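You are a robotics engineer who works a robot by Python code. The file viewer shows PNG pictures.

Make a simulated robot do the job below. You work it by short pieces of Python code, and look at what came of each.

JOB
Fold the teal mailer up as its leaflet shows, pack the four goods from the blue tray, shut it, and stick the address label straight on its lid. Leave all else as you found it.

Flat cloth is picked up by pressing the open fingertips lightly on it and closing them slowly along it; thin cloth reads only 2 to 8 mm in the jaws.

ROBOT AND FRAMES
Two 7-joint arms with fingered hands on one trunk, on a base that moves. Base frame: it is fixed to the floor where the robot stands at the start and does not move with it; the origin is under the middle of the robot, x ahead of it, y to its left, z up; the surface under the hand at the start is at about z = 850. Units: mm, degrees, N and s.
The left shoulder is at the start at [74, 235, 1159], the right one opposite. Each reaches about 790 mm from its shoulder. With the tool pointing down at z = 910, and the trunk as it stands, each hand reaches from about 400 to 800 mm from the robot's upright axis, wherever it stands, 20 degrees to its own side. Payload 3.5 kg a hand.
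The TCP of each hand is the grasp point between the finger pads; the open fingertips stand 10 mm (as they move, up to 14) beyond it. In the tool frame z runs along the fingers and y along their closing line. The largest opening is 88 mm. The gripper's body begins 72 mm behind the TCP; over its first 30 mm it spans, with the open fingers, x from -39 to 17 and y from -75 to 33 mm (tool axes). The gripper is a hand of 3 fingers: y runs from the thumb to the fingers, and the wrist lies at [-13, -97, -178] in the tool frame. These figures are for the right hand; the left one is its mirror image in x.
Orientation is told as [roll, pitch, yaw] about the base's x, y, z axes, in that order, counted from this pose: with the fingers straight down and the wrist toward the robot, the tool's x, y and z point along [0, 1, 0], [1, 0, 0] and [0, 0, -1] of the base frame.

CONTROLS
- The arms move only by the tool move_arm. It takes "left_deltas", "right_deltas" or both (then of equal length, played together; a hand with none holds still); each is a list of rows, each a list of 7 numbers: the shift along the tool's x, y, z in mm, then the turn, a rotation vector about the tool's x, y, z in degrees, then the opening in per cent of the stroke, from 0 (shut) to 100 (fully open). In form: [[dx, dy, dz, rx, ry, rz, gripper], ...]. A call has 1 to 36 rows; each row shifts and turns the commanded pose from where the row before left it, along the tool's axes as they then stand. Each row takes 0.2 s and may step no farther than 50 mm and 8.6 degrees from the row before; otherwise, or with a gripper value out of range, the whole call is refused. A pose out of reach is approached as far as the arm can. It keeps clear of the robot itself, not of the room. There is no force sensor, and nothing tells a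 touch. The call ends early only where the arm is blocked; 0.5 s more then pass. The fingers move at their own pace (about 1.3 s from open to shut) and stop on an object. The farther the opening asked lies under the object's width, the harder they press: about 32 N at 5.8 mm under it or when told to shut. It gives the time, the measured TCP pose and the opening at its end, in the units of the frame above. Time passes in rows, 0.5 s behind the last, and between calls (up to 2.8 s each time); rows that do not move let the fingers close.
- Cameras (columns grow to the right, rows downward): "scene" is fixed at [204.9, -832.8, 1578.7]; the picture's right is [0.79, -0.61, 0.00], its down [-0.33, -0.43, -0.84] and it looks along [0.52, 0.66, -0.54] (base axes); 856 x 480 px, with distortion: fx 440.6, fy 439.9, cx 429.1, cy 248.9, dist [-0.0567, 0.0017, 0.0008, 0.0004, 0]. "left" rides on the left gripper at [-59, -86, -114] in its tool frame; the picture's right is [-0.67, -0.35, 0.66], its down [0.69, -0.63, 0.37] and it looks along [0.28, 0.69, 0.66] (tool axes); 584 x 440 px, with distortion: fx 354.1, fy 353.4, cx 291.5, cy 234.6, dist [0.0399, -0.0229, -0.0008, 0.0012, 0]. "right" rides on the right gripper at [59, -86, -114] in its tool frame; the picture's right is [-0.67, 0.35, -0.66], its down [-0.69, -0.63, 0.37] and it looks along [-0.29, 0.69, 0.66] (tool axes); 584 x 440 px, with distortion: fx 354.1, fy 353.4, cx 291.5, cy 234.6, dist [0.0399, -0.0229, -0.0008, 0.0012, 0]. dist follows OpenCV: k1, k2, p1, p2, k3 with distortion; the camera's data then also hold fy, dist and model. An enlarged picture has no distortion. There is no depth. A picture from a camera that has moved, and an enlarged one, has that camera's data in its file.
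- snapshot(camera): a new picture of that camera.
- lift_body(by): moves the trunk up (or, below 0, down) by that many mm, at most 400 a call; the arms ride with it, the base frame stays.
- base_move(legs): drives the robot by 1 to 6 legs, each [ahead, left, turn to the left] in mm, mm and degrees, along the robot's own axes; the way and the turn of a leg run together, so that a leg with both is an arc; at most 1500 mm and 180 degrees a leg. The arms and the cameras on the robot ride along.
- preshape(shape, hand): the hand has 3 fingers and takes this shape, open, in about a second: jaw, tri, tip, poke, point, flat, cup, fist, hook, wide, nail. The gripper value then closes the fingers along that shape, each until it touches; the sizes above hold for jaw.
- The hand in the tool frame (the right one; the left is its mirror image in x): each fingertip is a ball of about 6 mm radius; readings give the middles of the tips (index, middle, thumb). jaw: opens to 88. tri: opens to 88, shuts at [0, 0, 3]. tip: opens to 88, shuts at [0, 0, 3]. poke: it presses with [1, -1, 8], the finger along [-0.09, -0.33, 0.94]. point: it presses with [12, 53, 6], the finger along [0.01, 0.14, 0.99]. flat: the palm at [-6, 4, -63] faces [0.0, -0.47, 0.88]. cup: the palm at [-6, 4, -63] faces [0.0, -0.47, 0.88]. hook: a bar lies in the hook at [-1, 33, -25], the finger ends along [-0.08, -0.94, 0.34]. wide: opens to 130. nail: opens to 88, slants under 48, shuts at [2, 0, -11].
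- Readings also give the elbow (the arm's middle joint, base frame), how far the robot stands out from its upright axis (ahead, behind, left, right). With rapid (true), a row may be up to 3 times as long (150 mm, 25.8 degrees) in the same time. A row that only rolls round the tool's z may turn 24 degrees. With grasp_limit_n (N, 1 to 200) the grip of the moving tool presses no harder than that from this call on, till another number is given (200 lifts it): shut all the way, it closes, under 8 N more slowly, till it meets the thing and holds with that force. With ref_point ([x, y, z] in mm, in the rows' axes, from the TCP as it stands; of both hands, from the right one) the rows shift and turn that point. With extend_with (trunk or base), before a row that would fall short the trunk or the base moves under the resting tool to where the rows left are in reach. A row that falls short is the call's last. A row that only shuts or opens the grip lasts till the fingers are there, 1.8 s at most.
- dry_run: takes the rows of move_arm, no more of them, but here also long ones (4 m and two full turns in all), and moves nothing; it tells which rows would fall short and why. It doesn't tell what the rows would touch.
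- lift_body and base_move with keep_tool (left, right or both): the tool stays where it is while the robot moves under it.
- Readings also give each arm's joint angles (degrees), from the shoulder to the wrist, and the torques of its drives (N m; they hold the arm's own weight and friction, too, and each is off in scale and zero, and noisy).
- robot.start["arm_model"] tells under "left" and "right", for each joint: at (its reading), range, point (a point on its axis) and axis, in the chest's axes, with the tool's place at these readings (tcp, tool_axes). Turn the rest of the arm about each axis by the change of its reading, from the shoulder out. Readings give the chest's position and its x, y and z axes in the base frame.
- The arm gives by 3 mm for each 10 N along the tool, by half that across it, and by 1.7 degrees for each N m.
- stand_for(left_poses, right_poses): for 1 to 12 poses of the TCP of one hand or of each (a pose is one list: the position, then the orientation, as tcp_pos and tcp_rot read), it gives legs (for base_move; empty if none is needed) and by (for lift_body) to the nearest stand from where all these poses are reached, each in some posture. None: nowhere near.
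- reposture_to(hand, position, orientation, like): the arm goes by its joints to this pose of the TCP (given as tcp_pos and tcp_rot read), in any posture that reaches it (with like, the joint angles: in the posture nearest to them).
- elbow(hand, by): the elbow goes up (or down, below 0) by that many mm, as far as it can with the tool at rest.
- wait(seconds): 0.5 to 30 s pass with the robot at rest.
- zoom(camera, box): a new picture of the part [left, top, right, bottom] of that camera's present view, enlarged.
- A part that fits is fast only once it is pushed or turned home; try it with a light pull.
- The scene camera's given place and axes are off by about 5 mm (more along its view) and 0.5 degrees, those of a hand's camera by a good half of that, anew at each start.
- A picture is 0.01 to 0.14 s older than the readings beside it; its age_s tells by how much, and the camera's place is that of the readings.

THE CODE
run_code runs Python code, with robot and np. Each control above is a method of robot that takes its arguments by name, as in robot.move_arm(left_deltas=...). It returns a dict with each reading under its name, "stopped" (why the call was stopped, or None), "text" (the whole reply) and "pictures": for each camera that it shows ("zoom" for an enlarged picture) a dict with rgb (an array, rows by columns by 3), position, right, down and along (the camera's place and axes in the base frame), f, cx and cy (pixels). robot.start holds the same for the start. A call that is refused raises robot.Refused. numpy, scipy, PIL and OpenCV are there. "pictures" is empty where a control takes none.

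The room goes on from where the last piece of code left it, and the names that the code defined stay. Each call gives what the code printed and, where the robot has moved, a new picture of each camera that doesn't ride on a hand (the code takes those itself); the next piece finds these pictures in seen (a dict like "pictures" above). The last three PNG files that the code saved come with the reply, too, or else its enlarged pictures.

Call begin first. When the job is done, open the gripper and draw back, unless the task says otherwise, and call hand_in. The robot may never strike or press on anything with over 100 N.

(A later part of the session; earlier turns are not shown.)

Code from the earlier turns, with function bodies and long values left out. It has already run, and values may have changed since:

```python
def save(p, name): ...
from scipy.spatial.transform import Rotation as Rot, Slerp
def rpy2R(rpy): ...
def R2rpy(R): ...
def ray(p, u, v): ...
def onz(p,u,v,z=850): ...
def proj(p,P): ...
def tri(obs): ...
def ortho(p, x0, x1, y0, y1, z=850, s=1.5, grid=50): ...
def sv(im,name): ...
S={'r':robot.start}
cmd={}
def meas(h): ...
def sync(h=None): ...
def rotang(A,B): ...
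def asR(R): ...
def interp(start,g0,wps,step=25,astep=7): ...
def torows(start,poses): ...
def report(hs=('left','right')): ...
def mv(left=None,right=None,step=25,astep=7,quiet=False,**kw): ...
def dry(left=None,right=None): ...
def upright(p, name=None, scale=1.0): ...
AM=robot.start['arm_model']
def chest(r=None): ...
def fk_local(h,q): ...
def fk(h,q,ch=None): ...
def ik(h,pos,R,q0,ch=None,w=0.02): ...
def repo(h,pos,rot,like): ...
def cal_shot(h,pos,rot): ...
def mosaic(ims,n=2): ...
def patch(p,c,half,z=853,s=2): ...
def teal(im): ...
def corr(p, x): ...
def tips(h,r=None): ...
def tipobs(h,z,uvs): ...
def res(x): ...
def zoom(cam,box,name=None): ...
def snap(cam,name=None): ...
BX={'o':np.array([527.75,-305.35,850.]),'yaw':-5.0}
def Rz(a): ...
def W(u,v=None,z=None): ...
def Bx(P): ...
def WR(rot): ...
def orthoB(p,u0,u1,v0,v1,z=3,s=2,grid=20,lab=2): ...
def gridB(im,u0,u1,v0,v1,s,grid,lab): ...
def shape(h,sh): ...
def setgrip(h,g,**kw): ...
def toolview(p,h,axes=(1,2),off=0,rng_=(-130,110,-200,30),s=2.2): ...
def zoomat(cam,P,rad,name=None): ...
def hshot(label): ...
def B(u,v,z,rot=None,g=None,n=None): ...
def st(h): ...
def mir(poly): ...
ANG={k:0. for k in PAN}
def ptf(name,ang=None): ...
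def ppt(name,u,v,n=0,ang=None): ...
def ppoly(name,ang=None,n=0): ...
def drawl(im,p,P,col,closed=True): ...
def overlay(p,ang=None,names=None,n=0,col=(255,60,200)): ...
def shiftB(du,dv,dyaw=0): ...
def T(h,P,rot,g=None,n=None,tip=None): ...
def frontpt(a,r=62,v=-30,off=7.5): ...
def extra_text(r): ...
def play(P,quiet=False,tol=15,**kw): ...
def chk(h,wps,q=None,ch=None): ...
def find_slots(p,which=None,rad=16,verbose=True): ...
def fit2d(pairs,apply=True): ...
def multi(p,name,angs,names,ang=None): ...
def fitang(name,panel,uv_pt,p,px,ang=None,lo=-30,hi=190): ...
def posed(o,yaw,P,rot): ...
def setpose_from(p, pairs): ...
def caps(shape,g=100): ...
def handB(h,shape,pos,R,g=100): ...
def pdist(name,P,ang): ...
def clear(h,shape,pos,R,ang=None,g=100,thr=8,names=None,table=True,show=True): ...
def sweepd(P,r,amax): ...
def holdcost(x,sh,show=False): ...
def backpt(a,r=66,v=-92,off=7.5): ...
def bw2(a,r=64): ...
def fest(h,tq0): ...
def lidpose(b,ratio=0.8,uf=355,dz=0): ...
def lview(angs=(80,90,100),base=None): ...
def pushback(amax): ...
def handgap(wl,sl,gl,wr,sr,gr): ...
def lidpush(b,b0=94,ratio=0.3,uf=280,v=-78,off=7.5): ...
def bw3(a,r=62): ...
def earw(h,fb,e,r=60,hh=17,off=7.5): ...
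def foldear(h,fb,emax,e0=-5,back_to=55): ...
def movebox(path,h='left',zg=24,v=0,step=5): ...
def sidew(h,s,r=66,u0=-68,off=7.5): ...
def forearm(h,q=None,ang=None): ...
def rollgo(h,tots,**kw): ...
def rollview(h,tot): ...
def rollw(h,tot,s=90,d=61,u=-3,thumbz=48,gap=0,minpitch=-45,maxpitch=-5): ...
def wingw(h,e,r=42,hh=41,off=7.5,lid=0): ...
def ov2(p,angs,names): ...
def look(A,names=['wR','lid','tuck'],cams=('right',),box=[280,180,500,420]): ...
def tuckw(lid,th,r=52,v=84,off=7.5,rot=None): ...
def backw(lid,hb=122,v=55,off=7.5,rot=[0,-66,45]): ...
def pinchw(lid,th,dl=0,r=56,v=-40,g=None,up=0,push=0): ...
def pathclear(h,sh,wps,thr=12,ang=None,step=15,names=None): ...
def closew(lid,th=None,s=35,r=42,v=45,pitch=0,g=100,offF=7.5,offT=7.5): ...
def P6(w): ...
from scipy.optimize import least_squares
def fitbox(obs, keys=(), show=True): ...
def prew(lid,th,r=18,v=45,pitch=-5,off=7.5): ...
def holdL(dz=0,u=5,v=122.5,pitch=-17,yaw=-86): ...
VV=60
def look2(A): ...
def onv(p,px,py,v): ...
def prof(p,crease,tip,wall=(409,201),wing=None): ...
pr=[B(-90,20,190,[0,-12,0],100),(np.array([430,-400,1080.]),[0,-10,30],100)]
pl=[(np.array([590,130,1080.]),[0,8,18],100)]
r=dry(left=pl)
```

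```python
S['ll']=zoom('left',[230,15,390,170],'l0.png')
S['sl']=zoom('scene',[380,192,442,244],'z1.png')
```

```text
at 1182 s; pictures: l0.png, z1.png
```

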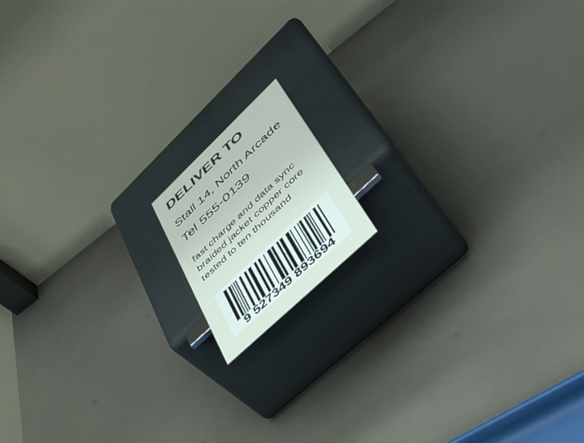

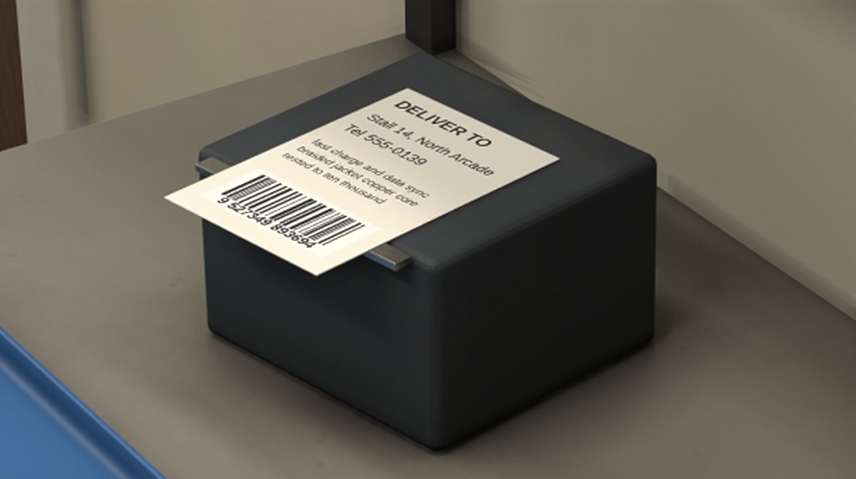

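```python
pts={'NL':((227,364),(164,197)),'NR':((378,234),(317,276)),'FR':((276,79),(560,158)),'FL':((151,204),(408,87)),'plateR':((382,179),(397,268)),'plateL':((194,350),(198,169))}
LB={}
for k,(a,b) in pts.items():
    LB[k]=tri([(S['ll'],*a),(S['sl'],*b)]); print(k,LB[k])
```

```text
NL (array([837.4, 203.6, 920.7]), array([0.4, 0.4]))
NR (array([847.5, 127.1, 920.5]), array([0.1, 0.1]))
FR (array([961. , 142.8, 921.6]), array([0.4, 0.4]))
FL (array([951.6, 219.8, 920.9]), array([0.5, 0.5]))
plateR (array([873.5, 118.3, 918.3]), array([0.3, 0.3]))
plateL (array([861.3, 219.7, 916.3]), array([0.2, 0.2]))
at 1182 s; pictures: none, as the robot has not moved
```

```python
def Rsup(psi,tau,roll=0):
    ps,t=np.radians([psi,tau])
    z=np.array([np.cos(t)*np.cos(ps),np.cos(t)*np.sin(ps),-np.sin(t)]); y=np.array([-np.sin(t)*np.cos(ps),-np.sin(t)*np.sin(ps),-np.cos(t)])
    return np.stack([np.cross(y,z),y,z],1)@Rot.from_euler('z',roll,degrees=True).as_matrix()
def chs(dx,dy,dz=0):
    c,C=chest(); return (c+[dx,dy,dz],C)
def sols(h,pos,R,ch,n=25):
    rng=np.random.default_rng(0); out=[]; lo,hi=np.array(AM[h]['range']).T
    for i in range(n):
        q0=np.array([45,35,-20,90,rng.uniform(-160,160),rng.uniform(-160,160),rng.uniform(-170,170)])
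        q,e=ik(h,pos,R,q0,ch,w=np.array([.05,.08,.05,.01,.002,.002,.002]))
        if e<1 and not any(np.abs(q-o).max()<25 for o in out): out.append(q)
    for q in out:
        pts=fk(h,q,ch)[2]; print('   ',q.round(0),'elbow',pts[3].round(0),'wrist',pts[5].round(0),'margin',np.minimum(q-lo,hi-q).min().round(0))
    return out
LN=(LB['NL'][0]+LB['NR'][0])/2; LF=(LB['FL'][0]+LB['FR'][0])/2; Ld=(LF-LN); Ld[2]=0; Ld/=np.linalg.norm(Ld); print(LN,Ld,np.degrees(np.arctan2(Ld[1],Ld[0])))
print('pick left'); s1=sols('left',LN+8*Ld,Rsup(8,0),chs(85,0))
print('place left'); s2=sols('left',W(-48,-19,112),Rsup(22.5,16),chs(0,-250))
print('pick right'); s3=sols('right',LN+8*Ld,Rsup(8,0),chs(95,450))
print('place right'); s4=sols('right',W(-48,-19,112),Rsup(22.5,16),chs(-60,0))
```

```text
[842.5 165.3 920.6] [1.  0.1 0. ] 8.012093830788173
pick left
    [  53.   34.  -20.   66.   33.  -65. -127.] elbow [403. 213. 983.] wrist [ 676.  129. 1018.] margin 45.0
    [  66.   49.  -57.   67. -164.   55.   45.] elbow [ 421.  254. 1058.] wrist [ 676.  129. 1018.] margin 0.0
    [ 51.  20.   3.  66. 164.  68.  -1.] elbow [398. 159. 952.] wrist [ 676.  129. 1018.] margin 0.0
    [ 68.  -8.  61.  67. -10. -59. 172.] elbow [412.  21. 986.] wrist [ 676.  129. 1017.] margin 0.0
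place left
    [  36.   -3.  -11.  121.   47. -164.  -76.] elbow [ 227. -194.  881.] wrist [ 383. -284. 1104.] margin 0.0
    [  91.   56.  -84.  123. -164.  113.   79.] elbow [ 356.   -6. 1170.] wrist [ 383. -284. 1104.] margin 0.0
    [ 36.  -3. -11. 121.  79. 164. -44.] elbow [ 227. -194.  881.] wrist [ 383. -284. 1104.] margin 0.0
    [  56.   39.  -42.  122.  101. -164.  -20.] elbow [321. -26. 996.] wrist [ 383. -284. 1104.] margin 0.0
    [ 56.  39. -42. 122. 133. 164.  12.] elbow [321. -26. 996.] wrist [ 383. -284. 1104.] margin 0.0
pick right
    [  65.   19.  -32.   56.   38.  -56. -139.] elbow [ 409.   40. 1002.] wrist [ 673.  154. 1017.] margin 33.0
    [  69.   25.  -46.   56. -164.   52.   22.] elbow [ 417.   22. 1025.] wrist [ 673.  154. 1018.] margin 0.0
    [ 61.  -0.   8.  56. 164.  61. -17.] elbow [392. 118. 970.] wrist [ 673.  154. 1018.] margin 0.0
    [ 69. -16.  44.  56.  -2. -58. 172.] elbow [388. 186. 992.] wrist [ 673.  154. 1017.] margin 0.0
place right
    [  55.   28.  -32.  106.   71. -109. -115.] elbow [ 219. -463.  971.] wrist [ 374. -261. 1104.] margin 38.0
    [  64.   39.  -46.  106. -164.   95.   13.] elbow [ 235. -501. 1027.] wrist [ 374. -261. 1104.] margin 0.0
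    [ 49.  15. -20. 106. 164. 119. -23.] elbow [ 201. -412.  931.] wrist [ 374. -261. 1104.] margin 0.0
at 1182 s; pictures: none, as the robot has not moved
```

```python
ANG.update(back=91,lid=90,tuck=90,wL=93,wR=99)
shape('left','point')
rotp=[0,-10,-72]
def pushw(u,v=106,z=35): return T('left',[u,v,z],rotp,100)
pl=[(np.array([480,90,1080.]),[0,-5,-30],100),pushw(-115,130,130),pushw(-110)]
pathclear('left','point',pl); 
w=pushw(-89); clear('left','point',w[0],w[1],thr=20)
r=dry(left=pl+[pushw(-10,92)])
```

```text
left []
    idx2-eFL -2 | idx2-front -2 | idx3-front -2 | idx1-eFL -1 | idx1-front -1 | idx2-sL 1 | idx1-sL 1 | idx3-eFL 2
left hand would fall short: row 2 (row 2: joint 4 at its end (1 is at the shoulder); short by 41.0 mm and 4.0 degrees; another posture of the arm reaches the last pose; with extend_with the robot looks for a place from which the rows are in reach)
left fingertips at the last pose, as now bent (base frame): [[506.0, -100.0, 885.0], [477.0, -37.0, 919.0], [483.0, -81.0, 902.0]]
at 1183 s; pictures: scene
```

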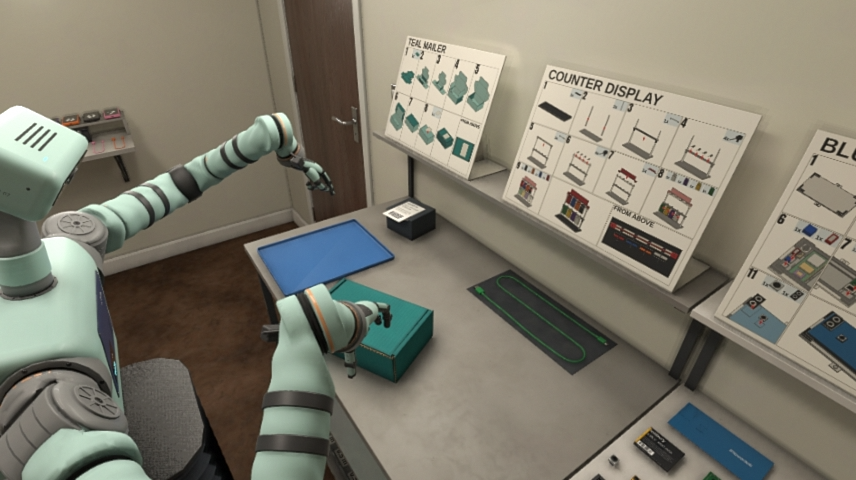

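```python
r=robot.base_move(legs=[[-60,0,0]]); S['r']=r; sync(); print(r['robot x, y, heading'], r['stopped'])
rotp=[0,-18,-62]
pl=[(np.array([450,60,1060.]),[0,-10,-30],100),pushw(-112,112,110),pushw(-108,108)]
pathclear('left','point',pl); 
w=pushw(-89); clear('left','point',w[0],w[1],thr=20)
r=dry(left=pl+[pushw(-10,92)])
if 'every row' in r['text']:
    mv(left=pl,right=[(np.array([400,-520,1080.]),[0,-10,30],100)])
    mv(left=[pushw(-89,108),pushw(-50,100)],step=7)
    S['sb']=zoom('scene',[290,260,450,400],'z0.png')
```

```text
[-67.6, -118.0, -3.7] None
left []
    idx3-front -0 | idx2-front 0 | idx2-eFL 1 | idx3-eFL 2 | idx3-tuck 4 | idx2-sL 4 | idx1-eFL 5 | idx1-front 5
every row is in reach
left fingertips at the last pose, as now bent (base frame): [[504.0, -98.0, 885.0], [462.0, -39.0, 913.0], [476.0, -81.0, 898.0]]
left pos [376.6 -82.  869.6] rot [ -0.1 -18.1 -39.6] w 80.7 err [0.5 0.2 1. ] 0.2 deg J [ 25.  33. -32. 130.  44. -80.  45.]
right pos [ 403.4 -519.7 1079.4] rot [  0.1 -10.1  29.9] w 85.2 err [ 3.4  0.3 -0.6] 0.2 deg J [ 30.  77.   9. 105. 119. -89.  18.]
left pos [432.9 -67.5 870. ] rot [ -0.1 -18.  -39.7] w 0.0 err [ 0.2 -0.1  1.4] 0.3 deg J [ 30.  34. -28. 120.  50. -73.  38.]
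at 1192 s; pictures: scene, z0.png
```

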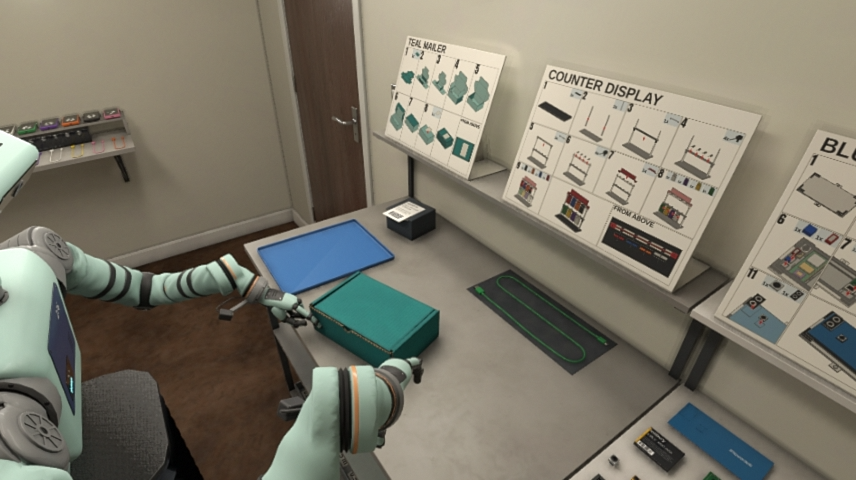

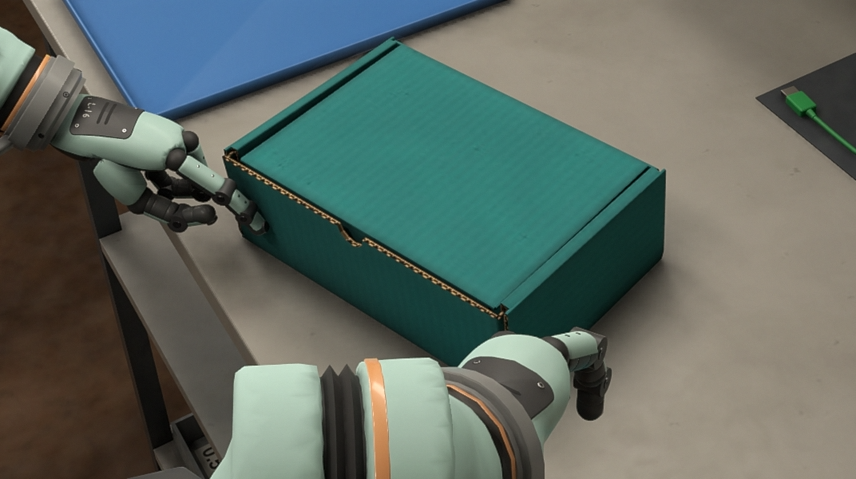

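```python
setpose_from(S['sb'],[((-80.5,123,82),(226,150)),((80.5,123,82),(393,37)),((80.5,-123,82),(665,170)),((80.5,-124,0),(663,258)),((-80.5,-123,82),(506,314))])
st('left')
p0=cmd['left'][0]
mv(left=[(p0+[32,0,0],None,None)],step=7)
mv(left=[(p0+[5,10,15],None,None),(p0+[0,40,150],[0,-15,-35],None)],step=20)
S['sb']=zoom('scene',[290,250,460,400],'z0.png')
```

```text
shift [25.  -0.9] turn -6.85 res 1.2 -> [ 572.3 -172.8  850. ] 15.68
left tcpB [-105.7  139.    20. ] cmd [-105.9  139.2   18.6] tipsB [[-86.5, 90.9, 37.1], [-110.7, 160.6, 63.6], [-108.3, 117.0, 49.3]] w 0.0 tq [8.92, 3.78, 5.16, 3.28, -0.36, 0.31, 0.02]
left pos [464.9 -66.2 869.4] rot [ -0.1 -18.  -39.5] w 0.0 err [0.2 1.2 0.8] 0.1 deg J [ 34.  34. -28. 113.  52. -70.  34.]
left pos [ 433.5  -25.5 1019.6] rot [  0.2 -15.2 -35.2] w 80.4 err [0.8 1.9 1. ] 0.3 deg J [ 49.  47. -20. 129.  79. -99.  61.]
at 1196 s; pictures: scene, z0.png
```

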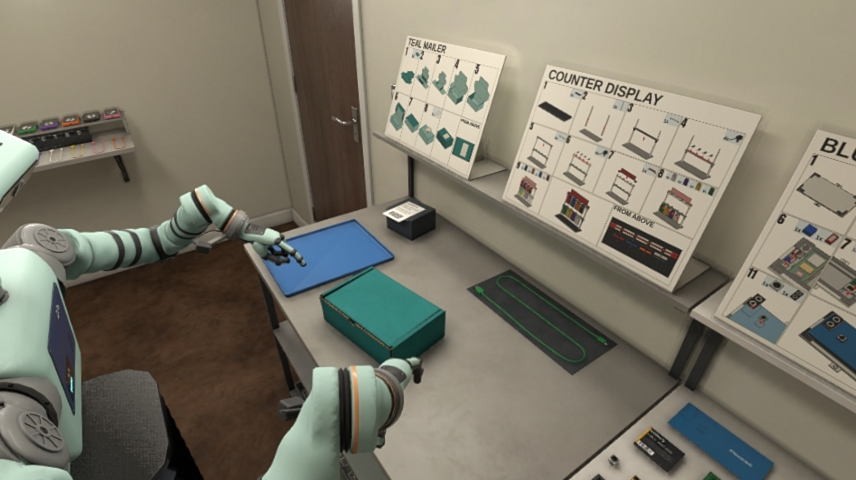

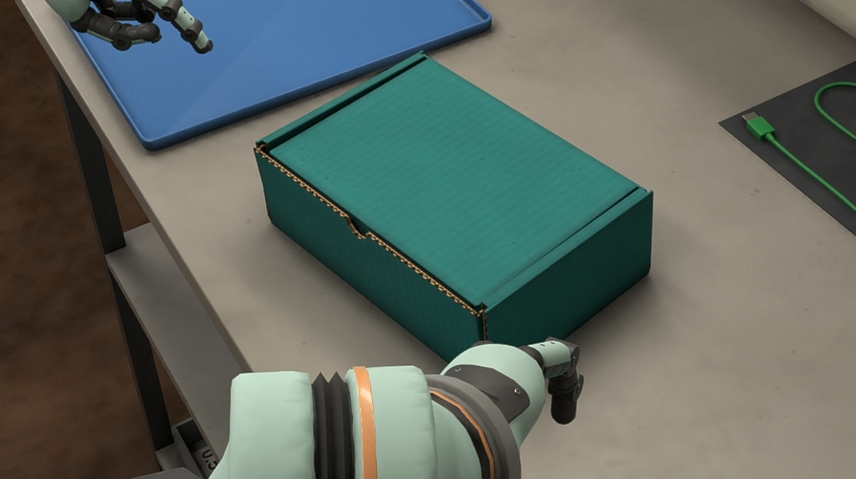

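```python
setpose_from(S['sb'],[((-80.5,123,82),(256,143)),((80.5,123,82),(421,51)),((80.5,-123,82),(653,192)),((80.5,-124,0),(649,273)),((-80.5,-123,82),(485,310)),((-80.5,124,0),(271,222))])
shape('left','jaw')
mv(left=[(np.array([520,110,1120.]),[0,-35,-15],100)])
tgt=np.array([590,125,1080.]); Rt=Rsup(8,0)
q,e=ik('left',tgt,Rt,np.array([53,34,-20,66,33,-65,-127.]),None,w=0.05); print(q.round(0),e,R2rpy(Rt))
q0=np.array(S['r']['left_joint angles'])
for t in np.linspace(0,1,7):
    p,R,pts,_=fk('left',q0+(q-q0)*t); P,rr,lab=caps('jaw'); Pw=(P*[-1,1,1])@R.T+p; print(p.round(0),'min z',(Pw[:,2]-rr).min().round(0),'x range',Pw[:,0].min().round(0),Pw[:,0].max().round(0),'elbow',pts[3].round(0))
```

```text
shift [22.5 -2.1] turn -6.77 res 2.5 -> [ 594.5 -168.8  850. ] 8.9
left pos [ 521.7  111.3 1119.4] rot [ -0.2 -34.8 -15. ] w 85.6 err [ 1.7  1.3 -0.6] 0.3 deg J [ 43.  53.   2. 121.  66. -87.  53.]
solution.py:74: UserWarning: Gimbal lock detected. Setting third angle to zero since it is not possible to uniquely determine all angles.
[  52.   34.   -8.  107.   55. -119. -105.] 0.11661981671675996 [172.  90.   0.]
[ 518.  112. 1123.] min z 1088.0 x range 346.0 562.0 elbow [ 204.  319. 1012.]
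[ 531.  130. 1104.] min z 1075.0 x range 360.0 573.0 elbow [ 213.  304. 1004.]
[ 544.  145. 1092.] min z 1078.0 x range 372.0 581.0 elbow [222. 289. 998.]
[ 556.  154. 1087.] min z 1063.0 x range 385.0 587.0 elbow [231. 274. 992.]
[ 569.  153. 1085.] min z 1044.0 x range 396.0 591.0 elbow [239. 257. 988.]
[ 580.  143. 1084.] min z 1032.0 x range 406.0 593.0 elbow [247. 240. 984.]
[ 590.  125. 1080.] min z 1019.0 x range 416.0 594.0 elbow [254. 223. 981.]
at 1199 s; pictures: scene
```

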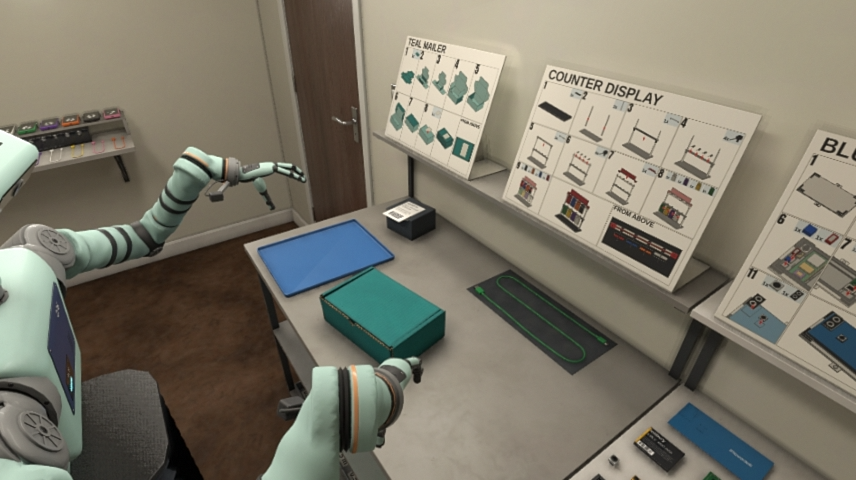

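```python
import warnings; warnings.filterwarnings('ignore')
repo('left',tgt,Rsup(8,3),q)
print(rotang(meas('left')[1],Rsup(8,3)))
mv(right=[(np.array([330,-560,1080.]),[0,-10,20],100)])
r=robot.base_move(legs=[[145,20,0]]); S['r']=r; sync(); print(r['robot x, y, heading'], r['stopped'])
print(meas('left')[0],meas('right')[0])
S['left']=snap('left','l0.png')
```

```text
[] None
left pos [ 590.5  123.4 1080. ] rot [  -4.    86.9 -175.8] w 85.6 err [ 0.5 -1.6  0. ] 0.3 deg J [  69.   64.  -43.  107.   73. -100.  -85.]
0.30501466664399474
right pos [ 330.6 -559.  1079.4] rot [  0.  -10.   19.8] w 85.2 err [ 0.6  1.  -0.6] 0.2 deg J [  5.  76.  35. 115. 119. -92.  26.]
[81.4, -110.6, -3.7] None
[ 738.7  136.5 1077. ] [ 482.9 -547.1 1078.3]
at 1204 s; pictures: scene, l0.png
```

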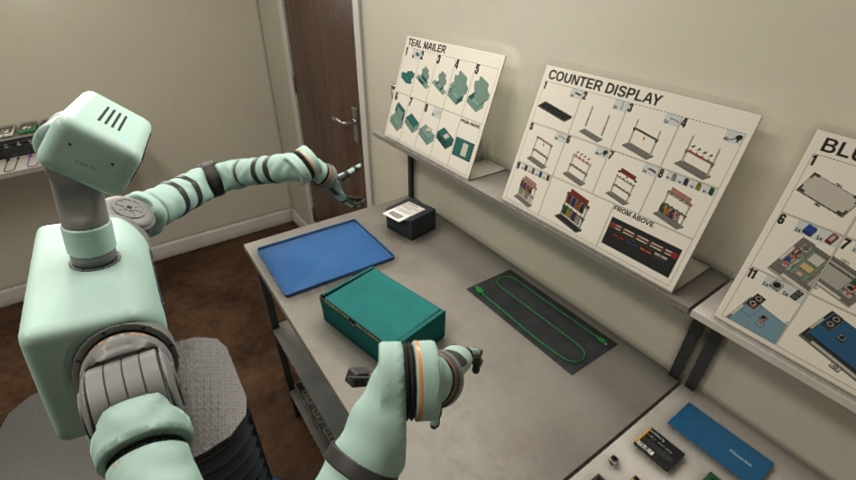

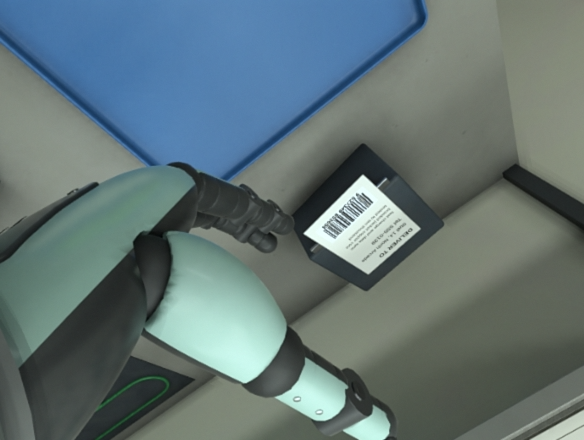

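```python
PSI=0.
Rp=Rsup(PSI,0); zt=Rp[:,2]
G0=LN+9*Ld; G0[2]=921
pl=[(G0-75*zt+[0,0,70],Rp,60),(G0-45*zt,Rp,38)]
r=dry(left=pl+[(G0,Rp,38)])
if 'every row' in r['text']:
    mv(left=pl,step=15)
    S['left']=snap('left','l1.png')
    S['ll']=zoom('left',[230,150,470,390],'l0.png'); S['sl']=zoom('scene',[355,185,442,250],'z0.png')
    print(tips('left').round(1))
```

```text
every row is in reach
left fingertips at the last pose, as now bent (base frame): [[851.0, 172.0, 875.0], [852.0, 158.0, 874.0], [849.0, 168.0, 974.0]]
left pos [803.2 167.6 923.1] rot [-140.7   89.7   39.1] w 34.1 err [-3.2  1.   2.1] 0.4 deg J [  55.   56.  -48.   85.   45.  -58. -110.]
[[806.  172.1 901.1]
 [806.2 158.7 899.8]
 [804.9 168.1 945.4]]
at 1207 s; pictures: scene, l1.png, l0.png, z0.png
```

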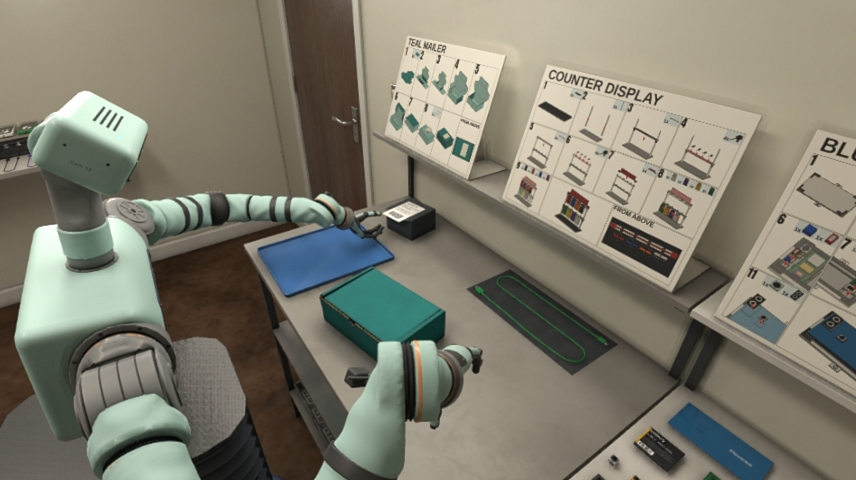

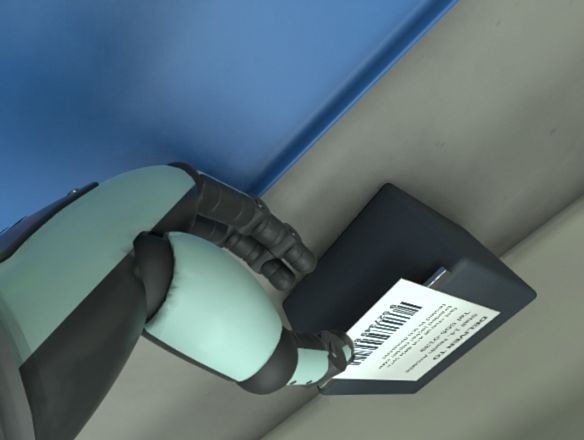

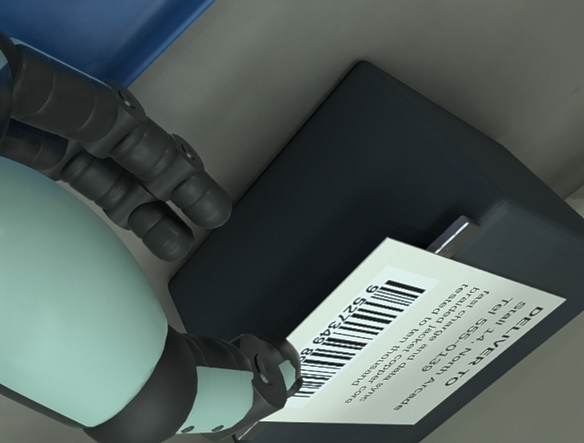

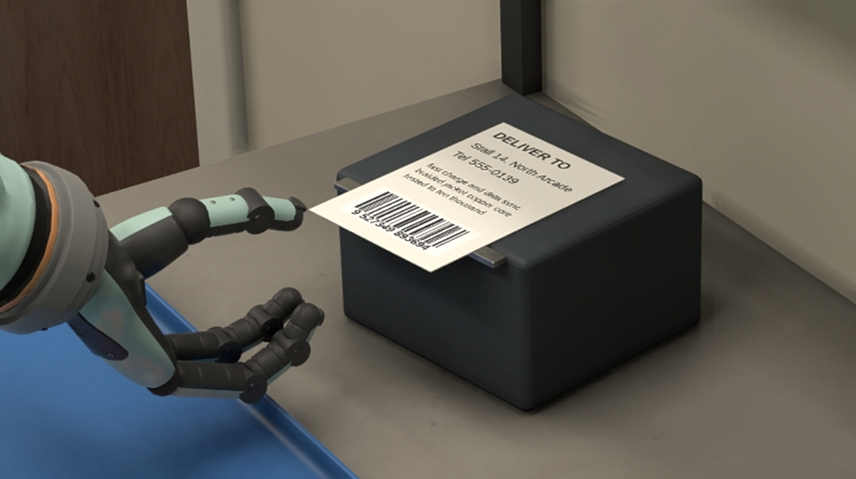

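```python
for k,a,b in [('NL',(387,238),(309,208)),('FL',(566,301),(503,122)),('FR',(415,424),(625,178)),('NR',(259,421),(429,272))]:
    X,e=tri([(S['ll'],*a),(S['sl'],*b)]); print(k,X.round(1),e.round(1),LB[k][0].round(1), 'left only',onz(S['ll'],*a,921).round(1))
for t in tips('left'): print(proj(S['sl'],t).round(0),proj(S['ll'],t).round(0))
```

```text
NL [835.4 200.2 923.8] [0.5 0.5] [837.4 203.6 920.7] left only [841.5 199.3 921. ]
FL [947.9 215.7 924.5] [1.4 1.4] [951.6 219.8 920.9] left only [963.7 215.5 921. ]
FR [959.1 140.8 924.3] [1.2 1.2] [961.  142.8 921.6] left only [974.4 136.5 921. ]
NR [852.8 132.9 924.5] [7.2 7.2] [847.5 127.1 920.5] left only [877.6 123.  921. ]
[[290. 301.]] [[198. 212.]]
[[308. 316.]] [[162. 243.]]
[[287. 212.]] [[261. 371.]]
at 1207 s; pictures: none, as the robot has not moved
```

```python
G1=G0+[-1,-1.5,1]
err=meas('left')[0]-cmd['left'][0]
mv(left=[(G1-err*0.7-15*zt,Rp,38),(G1-err*0.7,Rp,38)],step=6)
setgrip('left',14)
print(meas('left')[0],tips('left').round(1))
S['ll']=zoom('left',[200,150,440,390],'l0.png'); S['sl']=zoom('scene',[365,185,442,245],'z0.png')
```

```text
left pos [848.8 163.3 923.3] rot [-152.7   89.7   27.2] w 34.3 err [-3.8 -1.   2.8] 0.3 deg J [  62.   50.  -50.   70.   47.  -51. -118.]
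[850.1 162.6 926.1] [[850.  166.7 920.8]
 [849.8 153.4 920.3]
 [850.3 164.  930. ]]
at 1211 s; pictures: scene, l0.png, z0.png
```

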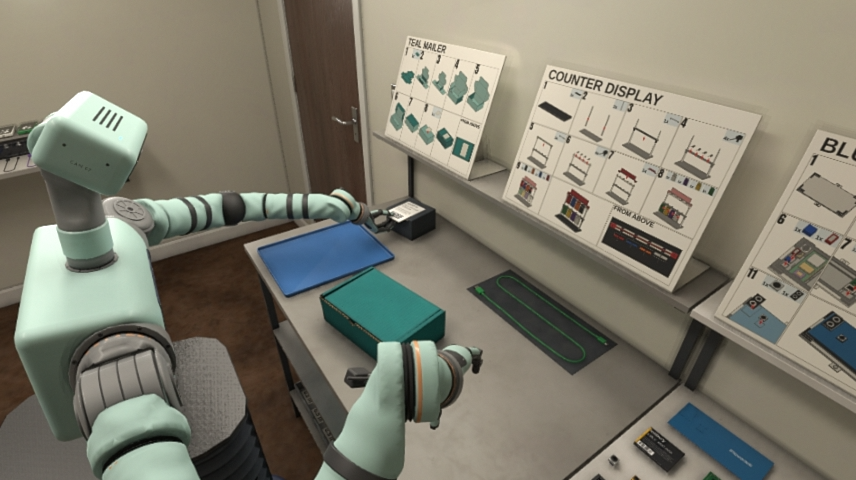

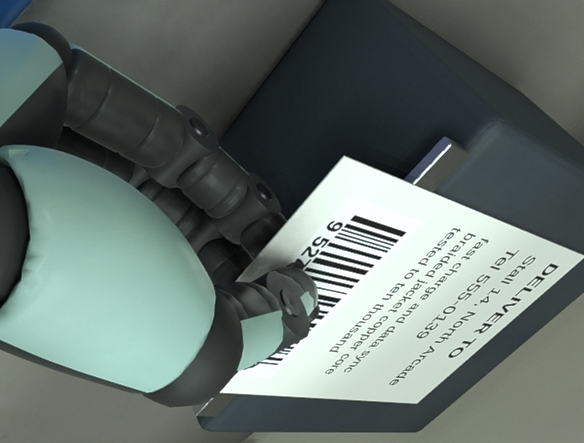

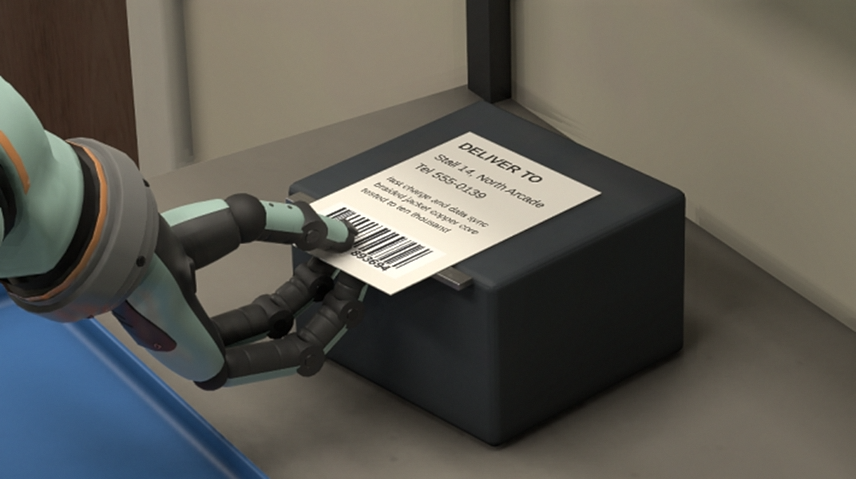

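```python
print(S['r']['left_width'],S['r']['left_fingertips'])
setgrip('left',0,grasp_limit_n=22)
print(S['r']['left_width'],S['r']['left_fingertips'],meas('left')[0])
p0=cmd['left'][0].copy()
mv(left=[(p0-12*Ld+[0,0,5],Rp,0),(p0-30*Ld+[0,0,14],Rp,0)],step=3)
print(S['r']['left_width'],S['r']['left_fingertips'])
S['ll']=zoom('left',[200,150,440,390],'l0.png'); S['sl']=zoom('scene',[365,185,442,245],'z0.png')
```

```text
11.2 [[-4.1, 5.3, -0.2], [9.2, 5.8, -0.3], [-1.4, -3.9, 0.2]]
3.3 [[-6.3, 3.6, 0.2], [8.9, 4.2, 1.9], [-1.4, -3.7, 1.0]] [849.5 162.7 925.5]
left pos [818.9 159.1 937.1] rot [-143.8   89.8   36.1] w 2.3 err [-4.  -1.   2.6] 0.2 deg J [  59.   54.  -49.   81.   47.  -58. -112.]
2.3 [[-5.5, 3.3, 1.4], [8.9, 4.2, 1.9], [-1.5, -3.0, 0.3]]
at 1215 s; pictures: scene, l0.png, z0.png
```

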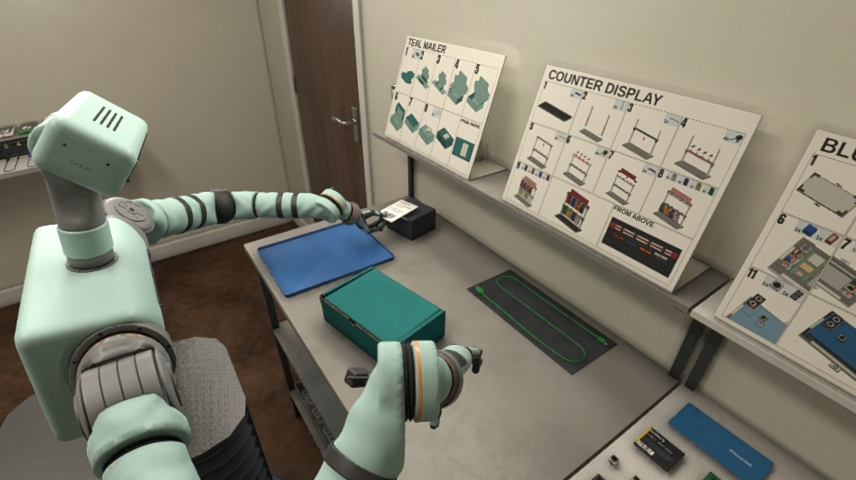

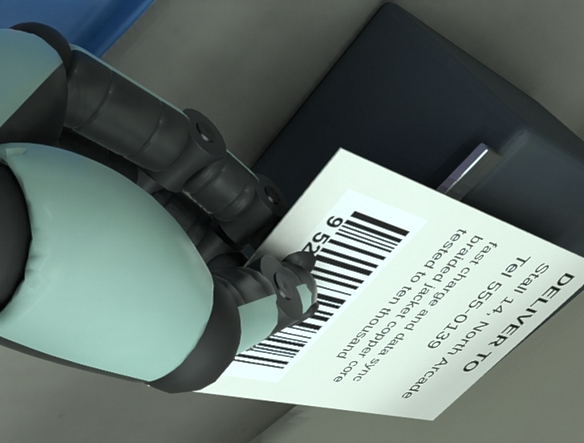

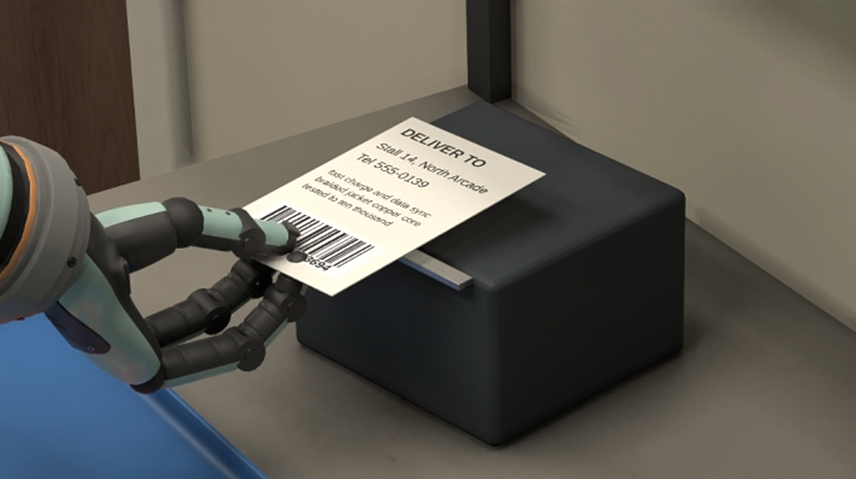

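```python
r=robot.move_arm(left_deltas=[[0,0,0,0,0,0,0]]*3,grasp_limit_n=9); S['r']=r
print(r['left_width'],r['left_fingertips'])
p0=cmd['left'][0].copy()
mv(left=[(p0+[-40,-5,40],Rp,0),(np.array([690,110,1050.]),Rp,0)],step=12)
print(S['r']['left_width'],S['r']['left_fingertips'])
S['ll']=zoom('left',[230,170,470,400],'l0.png')
c=proj(seen['scene'] if False else snap('scene'),meas('left')[0]+[50,0,0])[0]; print(c)
S['sl']=zoom('scene',[c[0]-40,c[1]-30,c[0]+40,c[1]+30],'z0.png')
```

```text
2.5 [[-3.7, 4.9, 2.3], [9.4, 4.6, 2.4], [-1.0, -3.6, 1.8]]
left pos [ 687.7  111.5 1052.4] rot [-145.8   89.7   34.1] w 1.9 err [-2.3  1.5  2.4] 0.3 deg J [ 60.  68. -42. 121.  65. -94. -85.]
1.9 [[-5.4, 5.1, 1.0], [9.4, 4.6, 2.4], [-1.0, -3.6, 1.8]]
[367.4 194.3]
at 1220 s; pictures: scene, l0.png, z0.png
```

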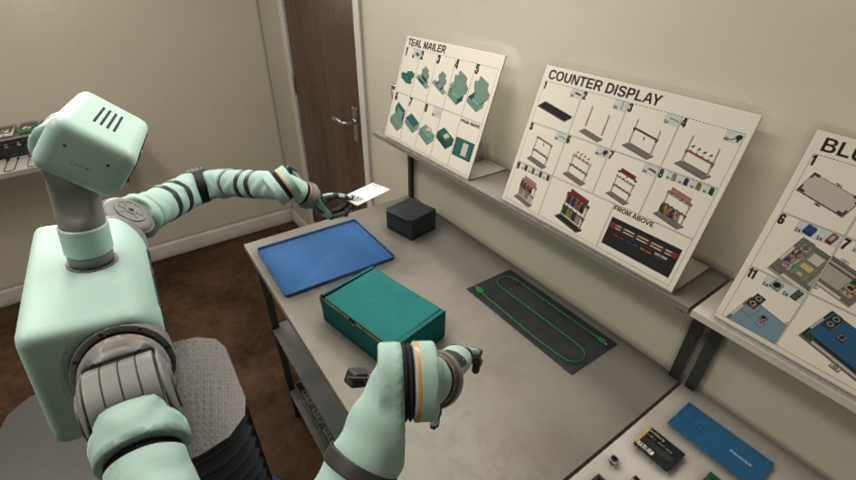

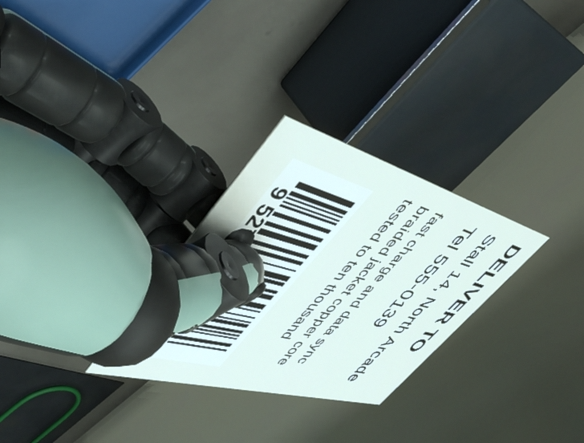

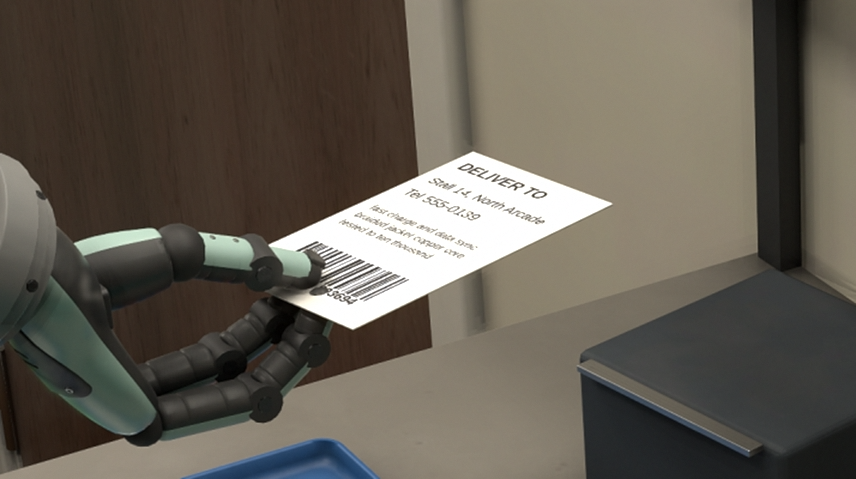

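```python
LW,LL=76.5,114.5
LC={'NL':[-LL/2,LW/2,0],'NR':[-LL/2,-LW/2,0],'FR':[LL/2,-LW/2,0],'FL':[LL/2,LW/2,0]}
def fitlabel(obs,p0,R0):
    def res(x):
        R=R0@Rot.from_rotvec(np.radians(x[3:])).as_matrix(); out=[]
        for p,k,px in obs:
            Pw=p0+x[:3]+R@np.array(LC[k]); d=np.linalg.norm(Pw-np.array(p['position']))
            out+=list((proj(p,Pw)[0]-px)*d/p['f'])
        return np.array(out)
    s=least_squares(res,np.zeros(6)); R=R0@Rot.from_rotvec(np.radians(s.x[3:])).as_matrix()
    print('res',res(s.x).reshape(-1,2).round(1).tolist()); return p0+s.x[:3],R
pm,Rm=meas('left')
oL=[(S['ll'],'NL',(285,116)),(S['ll'],'FL',(550,238)),(S['ll'],'FR',(380,404)),(S['ll'],'NR',(85,372))]
oS=[(S['sl'],'FL',(472,151)),(S['sl'],'FR',(612,203)),(S['sl'],'NR',(353,329))]
for o in (oL,oL+oS):
    pL,RL=fitlabel(o,pm+[48,7,0],Rz(8)); print(pL-pm,Rot.from_matrix(RL).as_euler('xyz',degrees=True).round(1))
LT=(Rm.T@(pL-pm),Rm.T@RL)
VL=-19.
def placew(tau=16,dz=0,du=0,dv=0,dyaw=0,g=0,back=0):
    # far edge of the label on the lid at u=+57
    Rl=Rz(BX['yaw']+dyaw)@Rot.from_euler('y',tau,degrees=True).as_matrix()
    pf=W(57+du,VL+dv,81+dz); pc=pf-Rl@np.array([LL/2,0,0])
    R=Rl@LT[1].T; return (pc-R@LT[0]-back*Rl[:,0],R,g)
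for tau in (14,17,20):
    w=placew(tau); print(tau,Bx(w[0]).round(1),end=''); clear('left','jaw',w[0],w[1],g=0,thr=12); clear('left','jaw',w[0],w[1],g=14,thr=12)
def pressw(u,v,z,rot=[0,0,60]): return T('right',[u,v,z],rot,100)
wl=placew(18); wr=pressw(48,VL,91)
print(handgap(wl,'jaw',0,wr,'point',100))
for dx,dy in [(-60,-200),(-80,-240),(-40,-240)]:
    ch=chs(dx,dy); print(dx,dy); chk('left',[placew(18,dz=60),wl,placew(18,back=50)],ch=ch); chk('right',[wr],ch=ch)
```

```text
res [[-0.0, 0.1], [0.1, -0.1], [-0.1, 0.1], [0.1, -0.0]]
[46.8  4.1  2.7] [-3.6 -3.6  8.1]
res [[-0.2, -0.1], [-0.2, -0.6], [-0.5, -0.3], [-0.3, -0.0], [0.1, -0.9], [0.5, -0.5], [-0.1, -0.3]]
[46.2  4.3  2.6] [-3.6 -3.3  8.1]
14 [-43.5 -16.7 106.3]    mid1-front 2 | mid1-lid 3 | mid2-lid 3 | mid1-tuck 3 | mid2-tuck 3 | mid2-front 3 | mid3-lid 10
    mid1-front -1 | mid2-front -1 | mid1-lid -0 | mid2-lid -0 | mid1-tuck -0 | mid2-tuck -0 | mid3-lid 4 | idx3-lid 10
17 [-42.  -16.7 111.5]    mid1-front 10 | mid2-front 10 | mid1-lid 10 | mid2-lid 10 | mid1-tuck 10 | mid2-tuck 10
    mid1-front 6 | mid2-front 6 | mid1-lid 7 | mid2-lid 7 | mid1-tuck 7 | mid2-tuck 7 | mid3-lid 10
20 [-40.3 -16.7 116.7]    
    
(50, 'th3', 'th2')
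-60 -200
   left [-41. -17. 173.] err 0.1 J [  82.   56.  -59.  121.   98. -115.  -60.] elbow [ 372.   74. 1143.] wrist [ 426. -206. 1178.] d 342
   left [-41. -17. 113.] err 0.0 J [  74.   54.  -62.  120.   87. -111.  -62.] elbow [ 367.   75. 1102.] wrist [ 426. -206. 1118.] d 343
   left [-89. -17. 129.] err 0.0 J [  79.   55.  -65.  130.   93. -116.  -49.] elbow [ 371.   73. 1124.] wrist [ 379. -214. 1134.] d 301
   right [ 31. -71.  91.] err 0.4 J [ 85.  -2. -18.  35.  77. -87. -14.] elbow [ 361. -463. 1082.] wrist [ 613. -329. 1119.] d 578
-80 -240
   left [-41. -17. 173.] err 0.1 J [  76.   61.  -54.  119.   96. -111.  -70.] elbow [ 333.   62. 1133.] wrist [ 426. -206. 1178.] d 349
   left [-41. -17. 113.] err 0.0 J [  68.   59.  -56.  119.   85. -106.  -72.] elbow [ 327.   63. 1095.] wrist [ 426. -206. 1118.] d 350
   left [-89. -17. 129.] err 0.0 J [  72.   61.  -58.  129.   90. -112.  -60.] elbow [ 326.   68. 1114.] wrist [ 379. -214. 1134.] d 306
   right [ 31. -71.  91.] err 16.0 J [ 97.  -7. -22.  12.  82. -71. -26.] elbow [ 333. -459. 1134.] wrist [ 593. -337. 1116.] d 590
-40 -240
   left [-41. -17. 173.] err 0.1 J [  78.   65.  -56.  128.   99. -113.  -62.] elbow [ 365.   73. 1147.] wrist [ 426. -206. 1178.] d 310
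   left [-41. -17. 113.] err 0.0 J [  69.   62.  -59.  128.   86. -109.  -63.] elbow [ 361.   73. 1107.] wrist [ 426. -206. 1118.] d 311
   left [-89. -17. 129.] err 0.0 J [  74.   63.  -62.  137.   93. -115.  -51.] elbow [ 364.   73. 1126.] wrist [ 379. -214. 1134.] d 268
   right [ 31. -71.  91.] err 0.4 J [ 86.  -6. -20.  36.  75. -85.  -9.] elbow [ 374. -484. 1079.] wrist [ 613. -329. 1119.] d 576
at 1220 s; pictures: none, as the robot has not moved
```

```python
mv(right=[(np.array([500,-430,1080.]),[0,-10,35],100)]); shape('right','point')
r=robot.base_move(legs=[[-35,-163,0]]); S['r']=r; sync(); print(r['robot x, y, heading'], r['stopped'])
print(meas('left')[0],meas('right')[0],r['left_fingertips'])
pl=[placew(8,dz=90),placew(18,dz=45)]
r=dry(left=pl+[placew(18),placew(18,back=50)],right=[pressw(48,VL-80,160)]*2+[pressw(48,VL,91)]*2)
if 'every row' in r['text']:
    mv(left=pl,step=12,astep=4)
    S['left']=snap('left','l1.png')
    S['sb']=zoom('scene',[310,240,460,380],'z0.png')
```

```text
right pos [ 496.5 -429.1 1081.2] rot [ -0.2 -10.   34.8] w 85.2 err [-3.5  0.9  1.2] 0.3 deg J [ 24.  80.  12. 123. 118. -83.  27.]
[34.8, -263.6, -3.8] None
[ 640.1  -49.7 1052.1] [ 450.1 -591.3 1078.6] [[-5.4, 5.1, 1.0], [9.4, 4.6, 2.4], [-1.0, -3.6, 1.8]]
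every row is in reach
left fingertips at the last pose, as now bent (base frame): [[511.0, -194.0, 974.0], [511.0, -208.0, 974.0], [514.0, -198.0, 982.0]]
right fingertips at the last pose, as now bent (base frame): [[645.0, -184.0, 940.0], [643.0, -243.0, 990.0], [634.0, -205.0, 964.0]]
left pos [ 557.  -190.6 1008.5] rot [ -1.9  68.5 178.5] w 2.0 err [0.9 1.1 0.3] 0.2 deg J [  78.   46.  -57.  120.   98. -126.  -51.]
at 1229 s; pictures: scene, l1.png, z0.png
```

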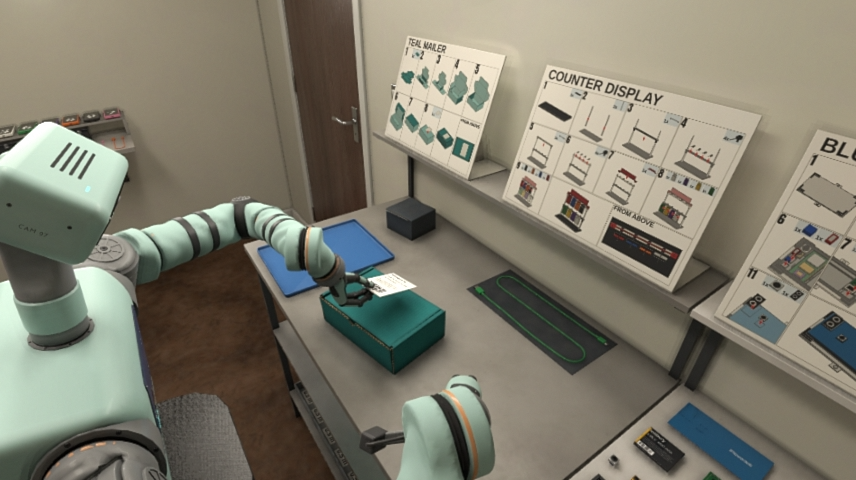

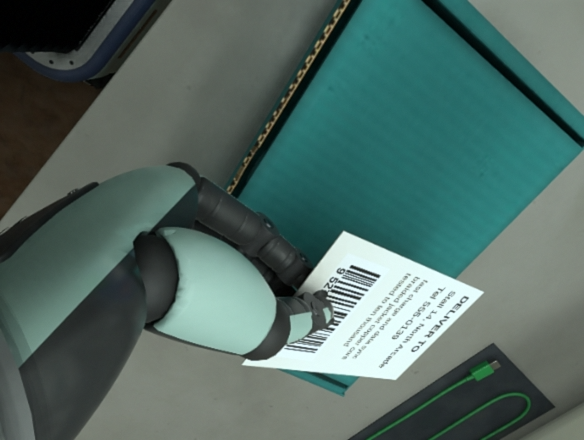

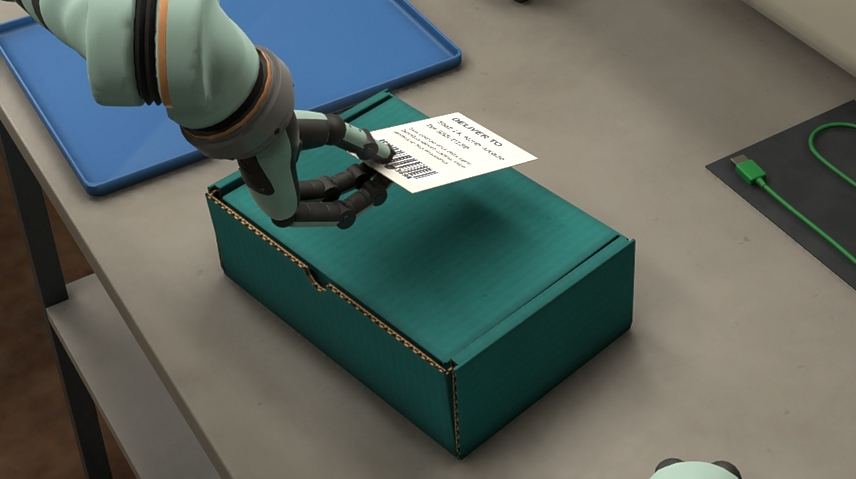

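```python
obs=[(S['sb'],(-80.5,-124,0),(459,458)),(S['sb'],(80.5,-124,0),(631,327)),(S['sb'],(-80.5,124,0),(223,272)),(S['sb'],(-80.5,-123,81.5),(456,367)),(S['sb'],(80.5,-123,81.5),(634,240)),(S['sb'],(80.5,123,81.5),(386,90)),(S['sb'],(-80.5,123,81.5),(208,187))]
fitbox(obs)
S['ll']=zoom('left',[230,200,500,410],'l0.png')
S['lb']=zoom('left',[220,0,584,280]); sv(overlay(S['lb'],names=['lid','front','tL']),'l1.png')
```

```text
fit [0.8 1.6 0.1] res mm [[0.8, 2.4], [0.1, 0.1], [-0.4, 1.6], [-1.3, 0.3], [-0.5, -2.4], [0.9, -2.1], [0.4, -0.7]] {'o': array([ 595.4, -167.2,  850. ]), 'yaw': np.float64(9.05317386894918)}
at 1229 s; pictures: l0.png, l1.png
```

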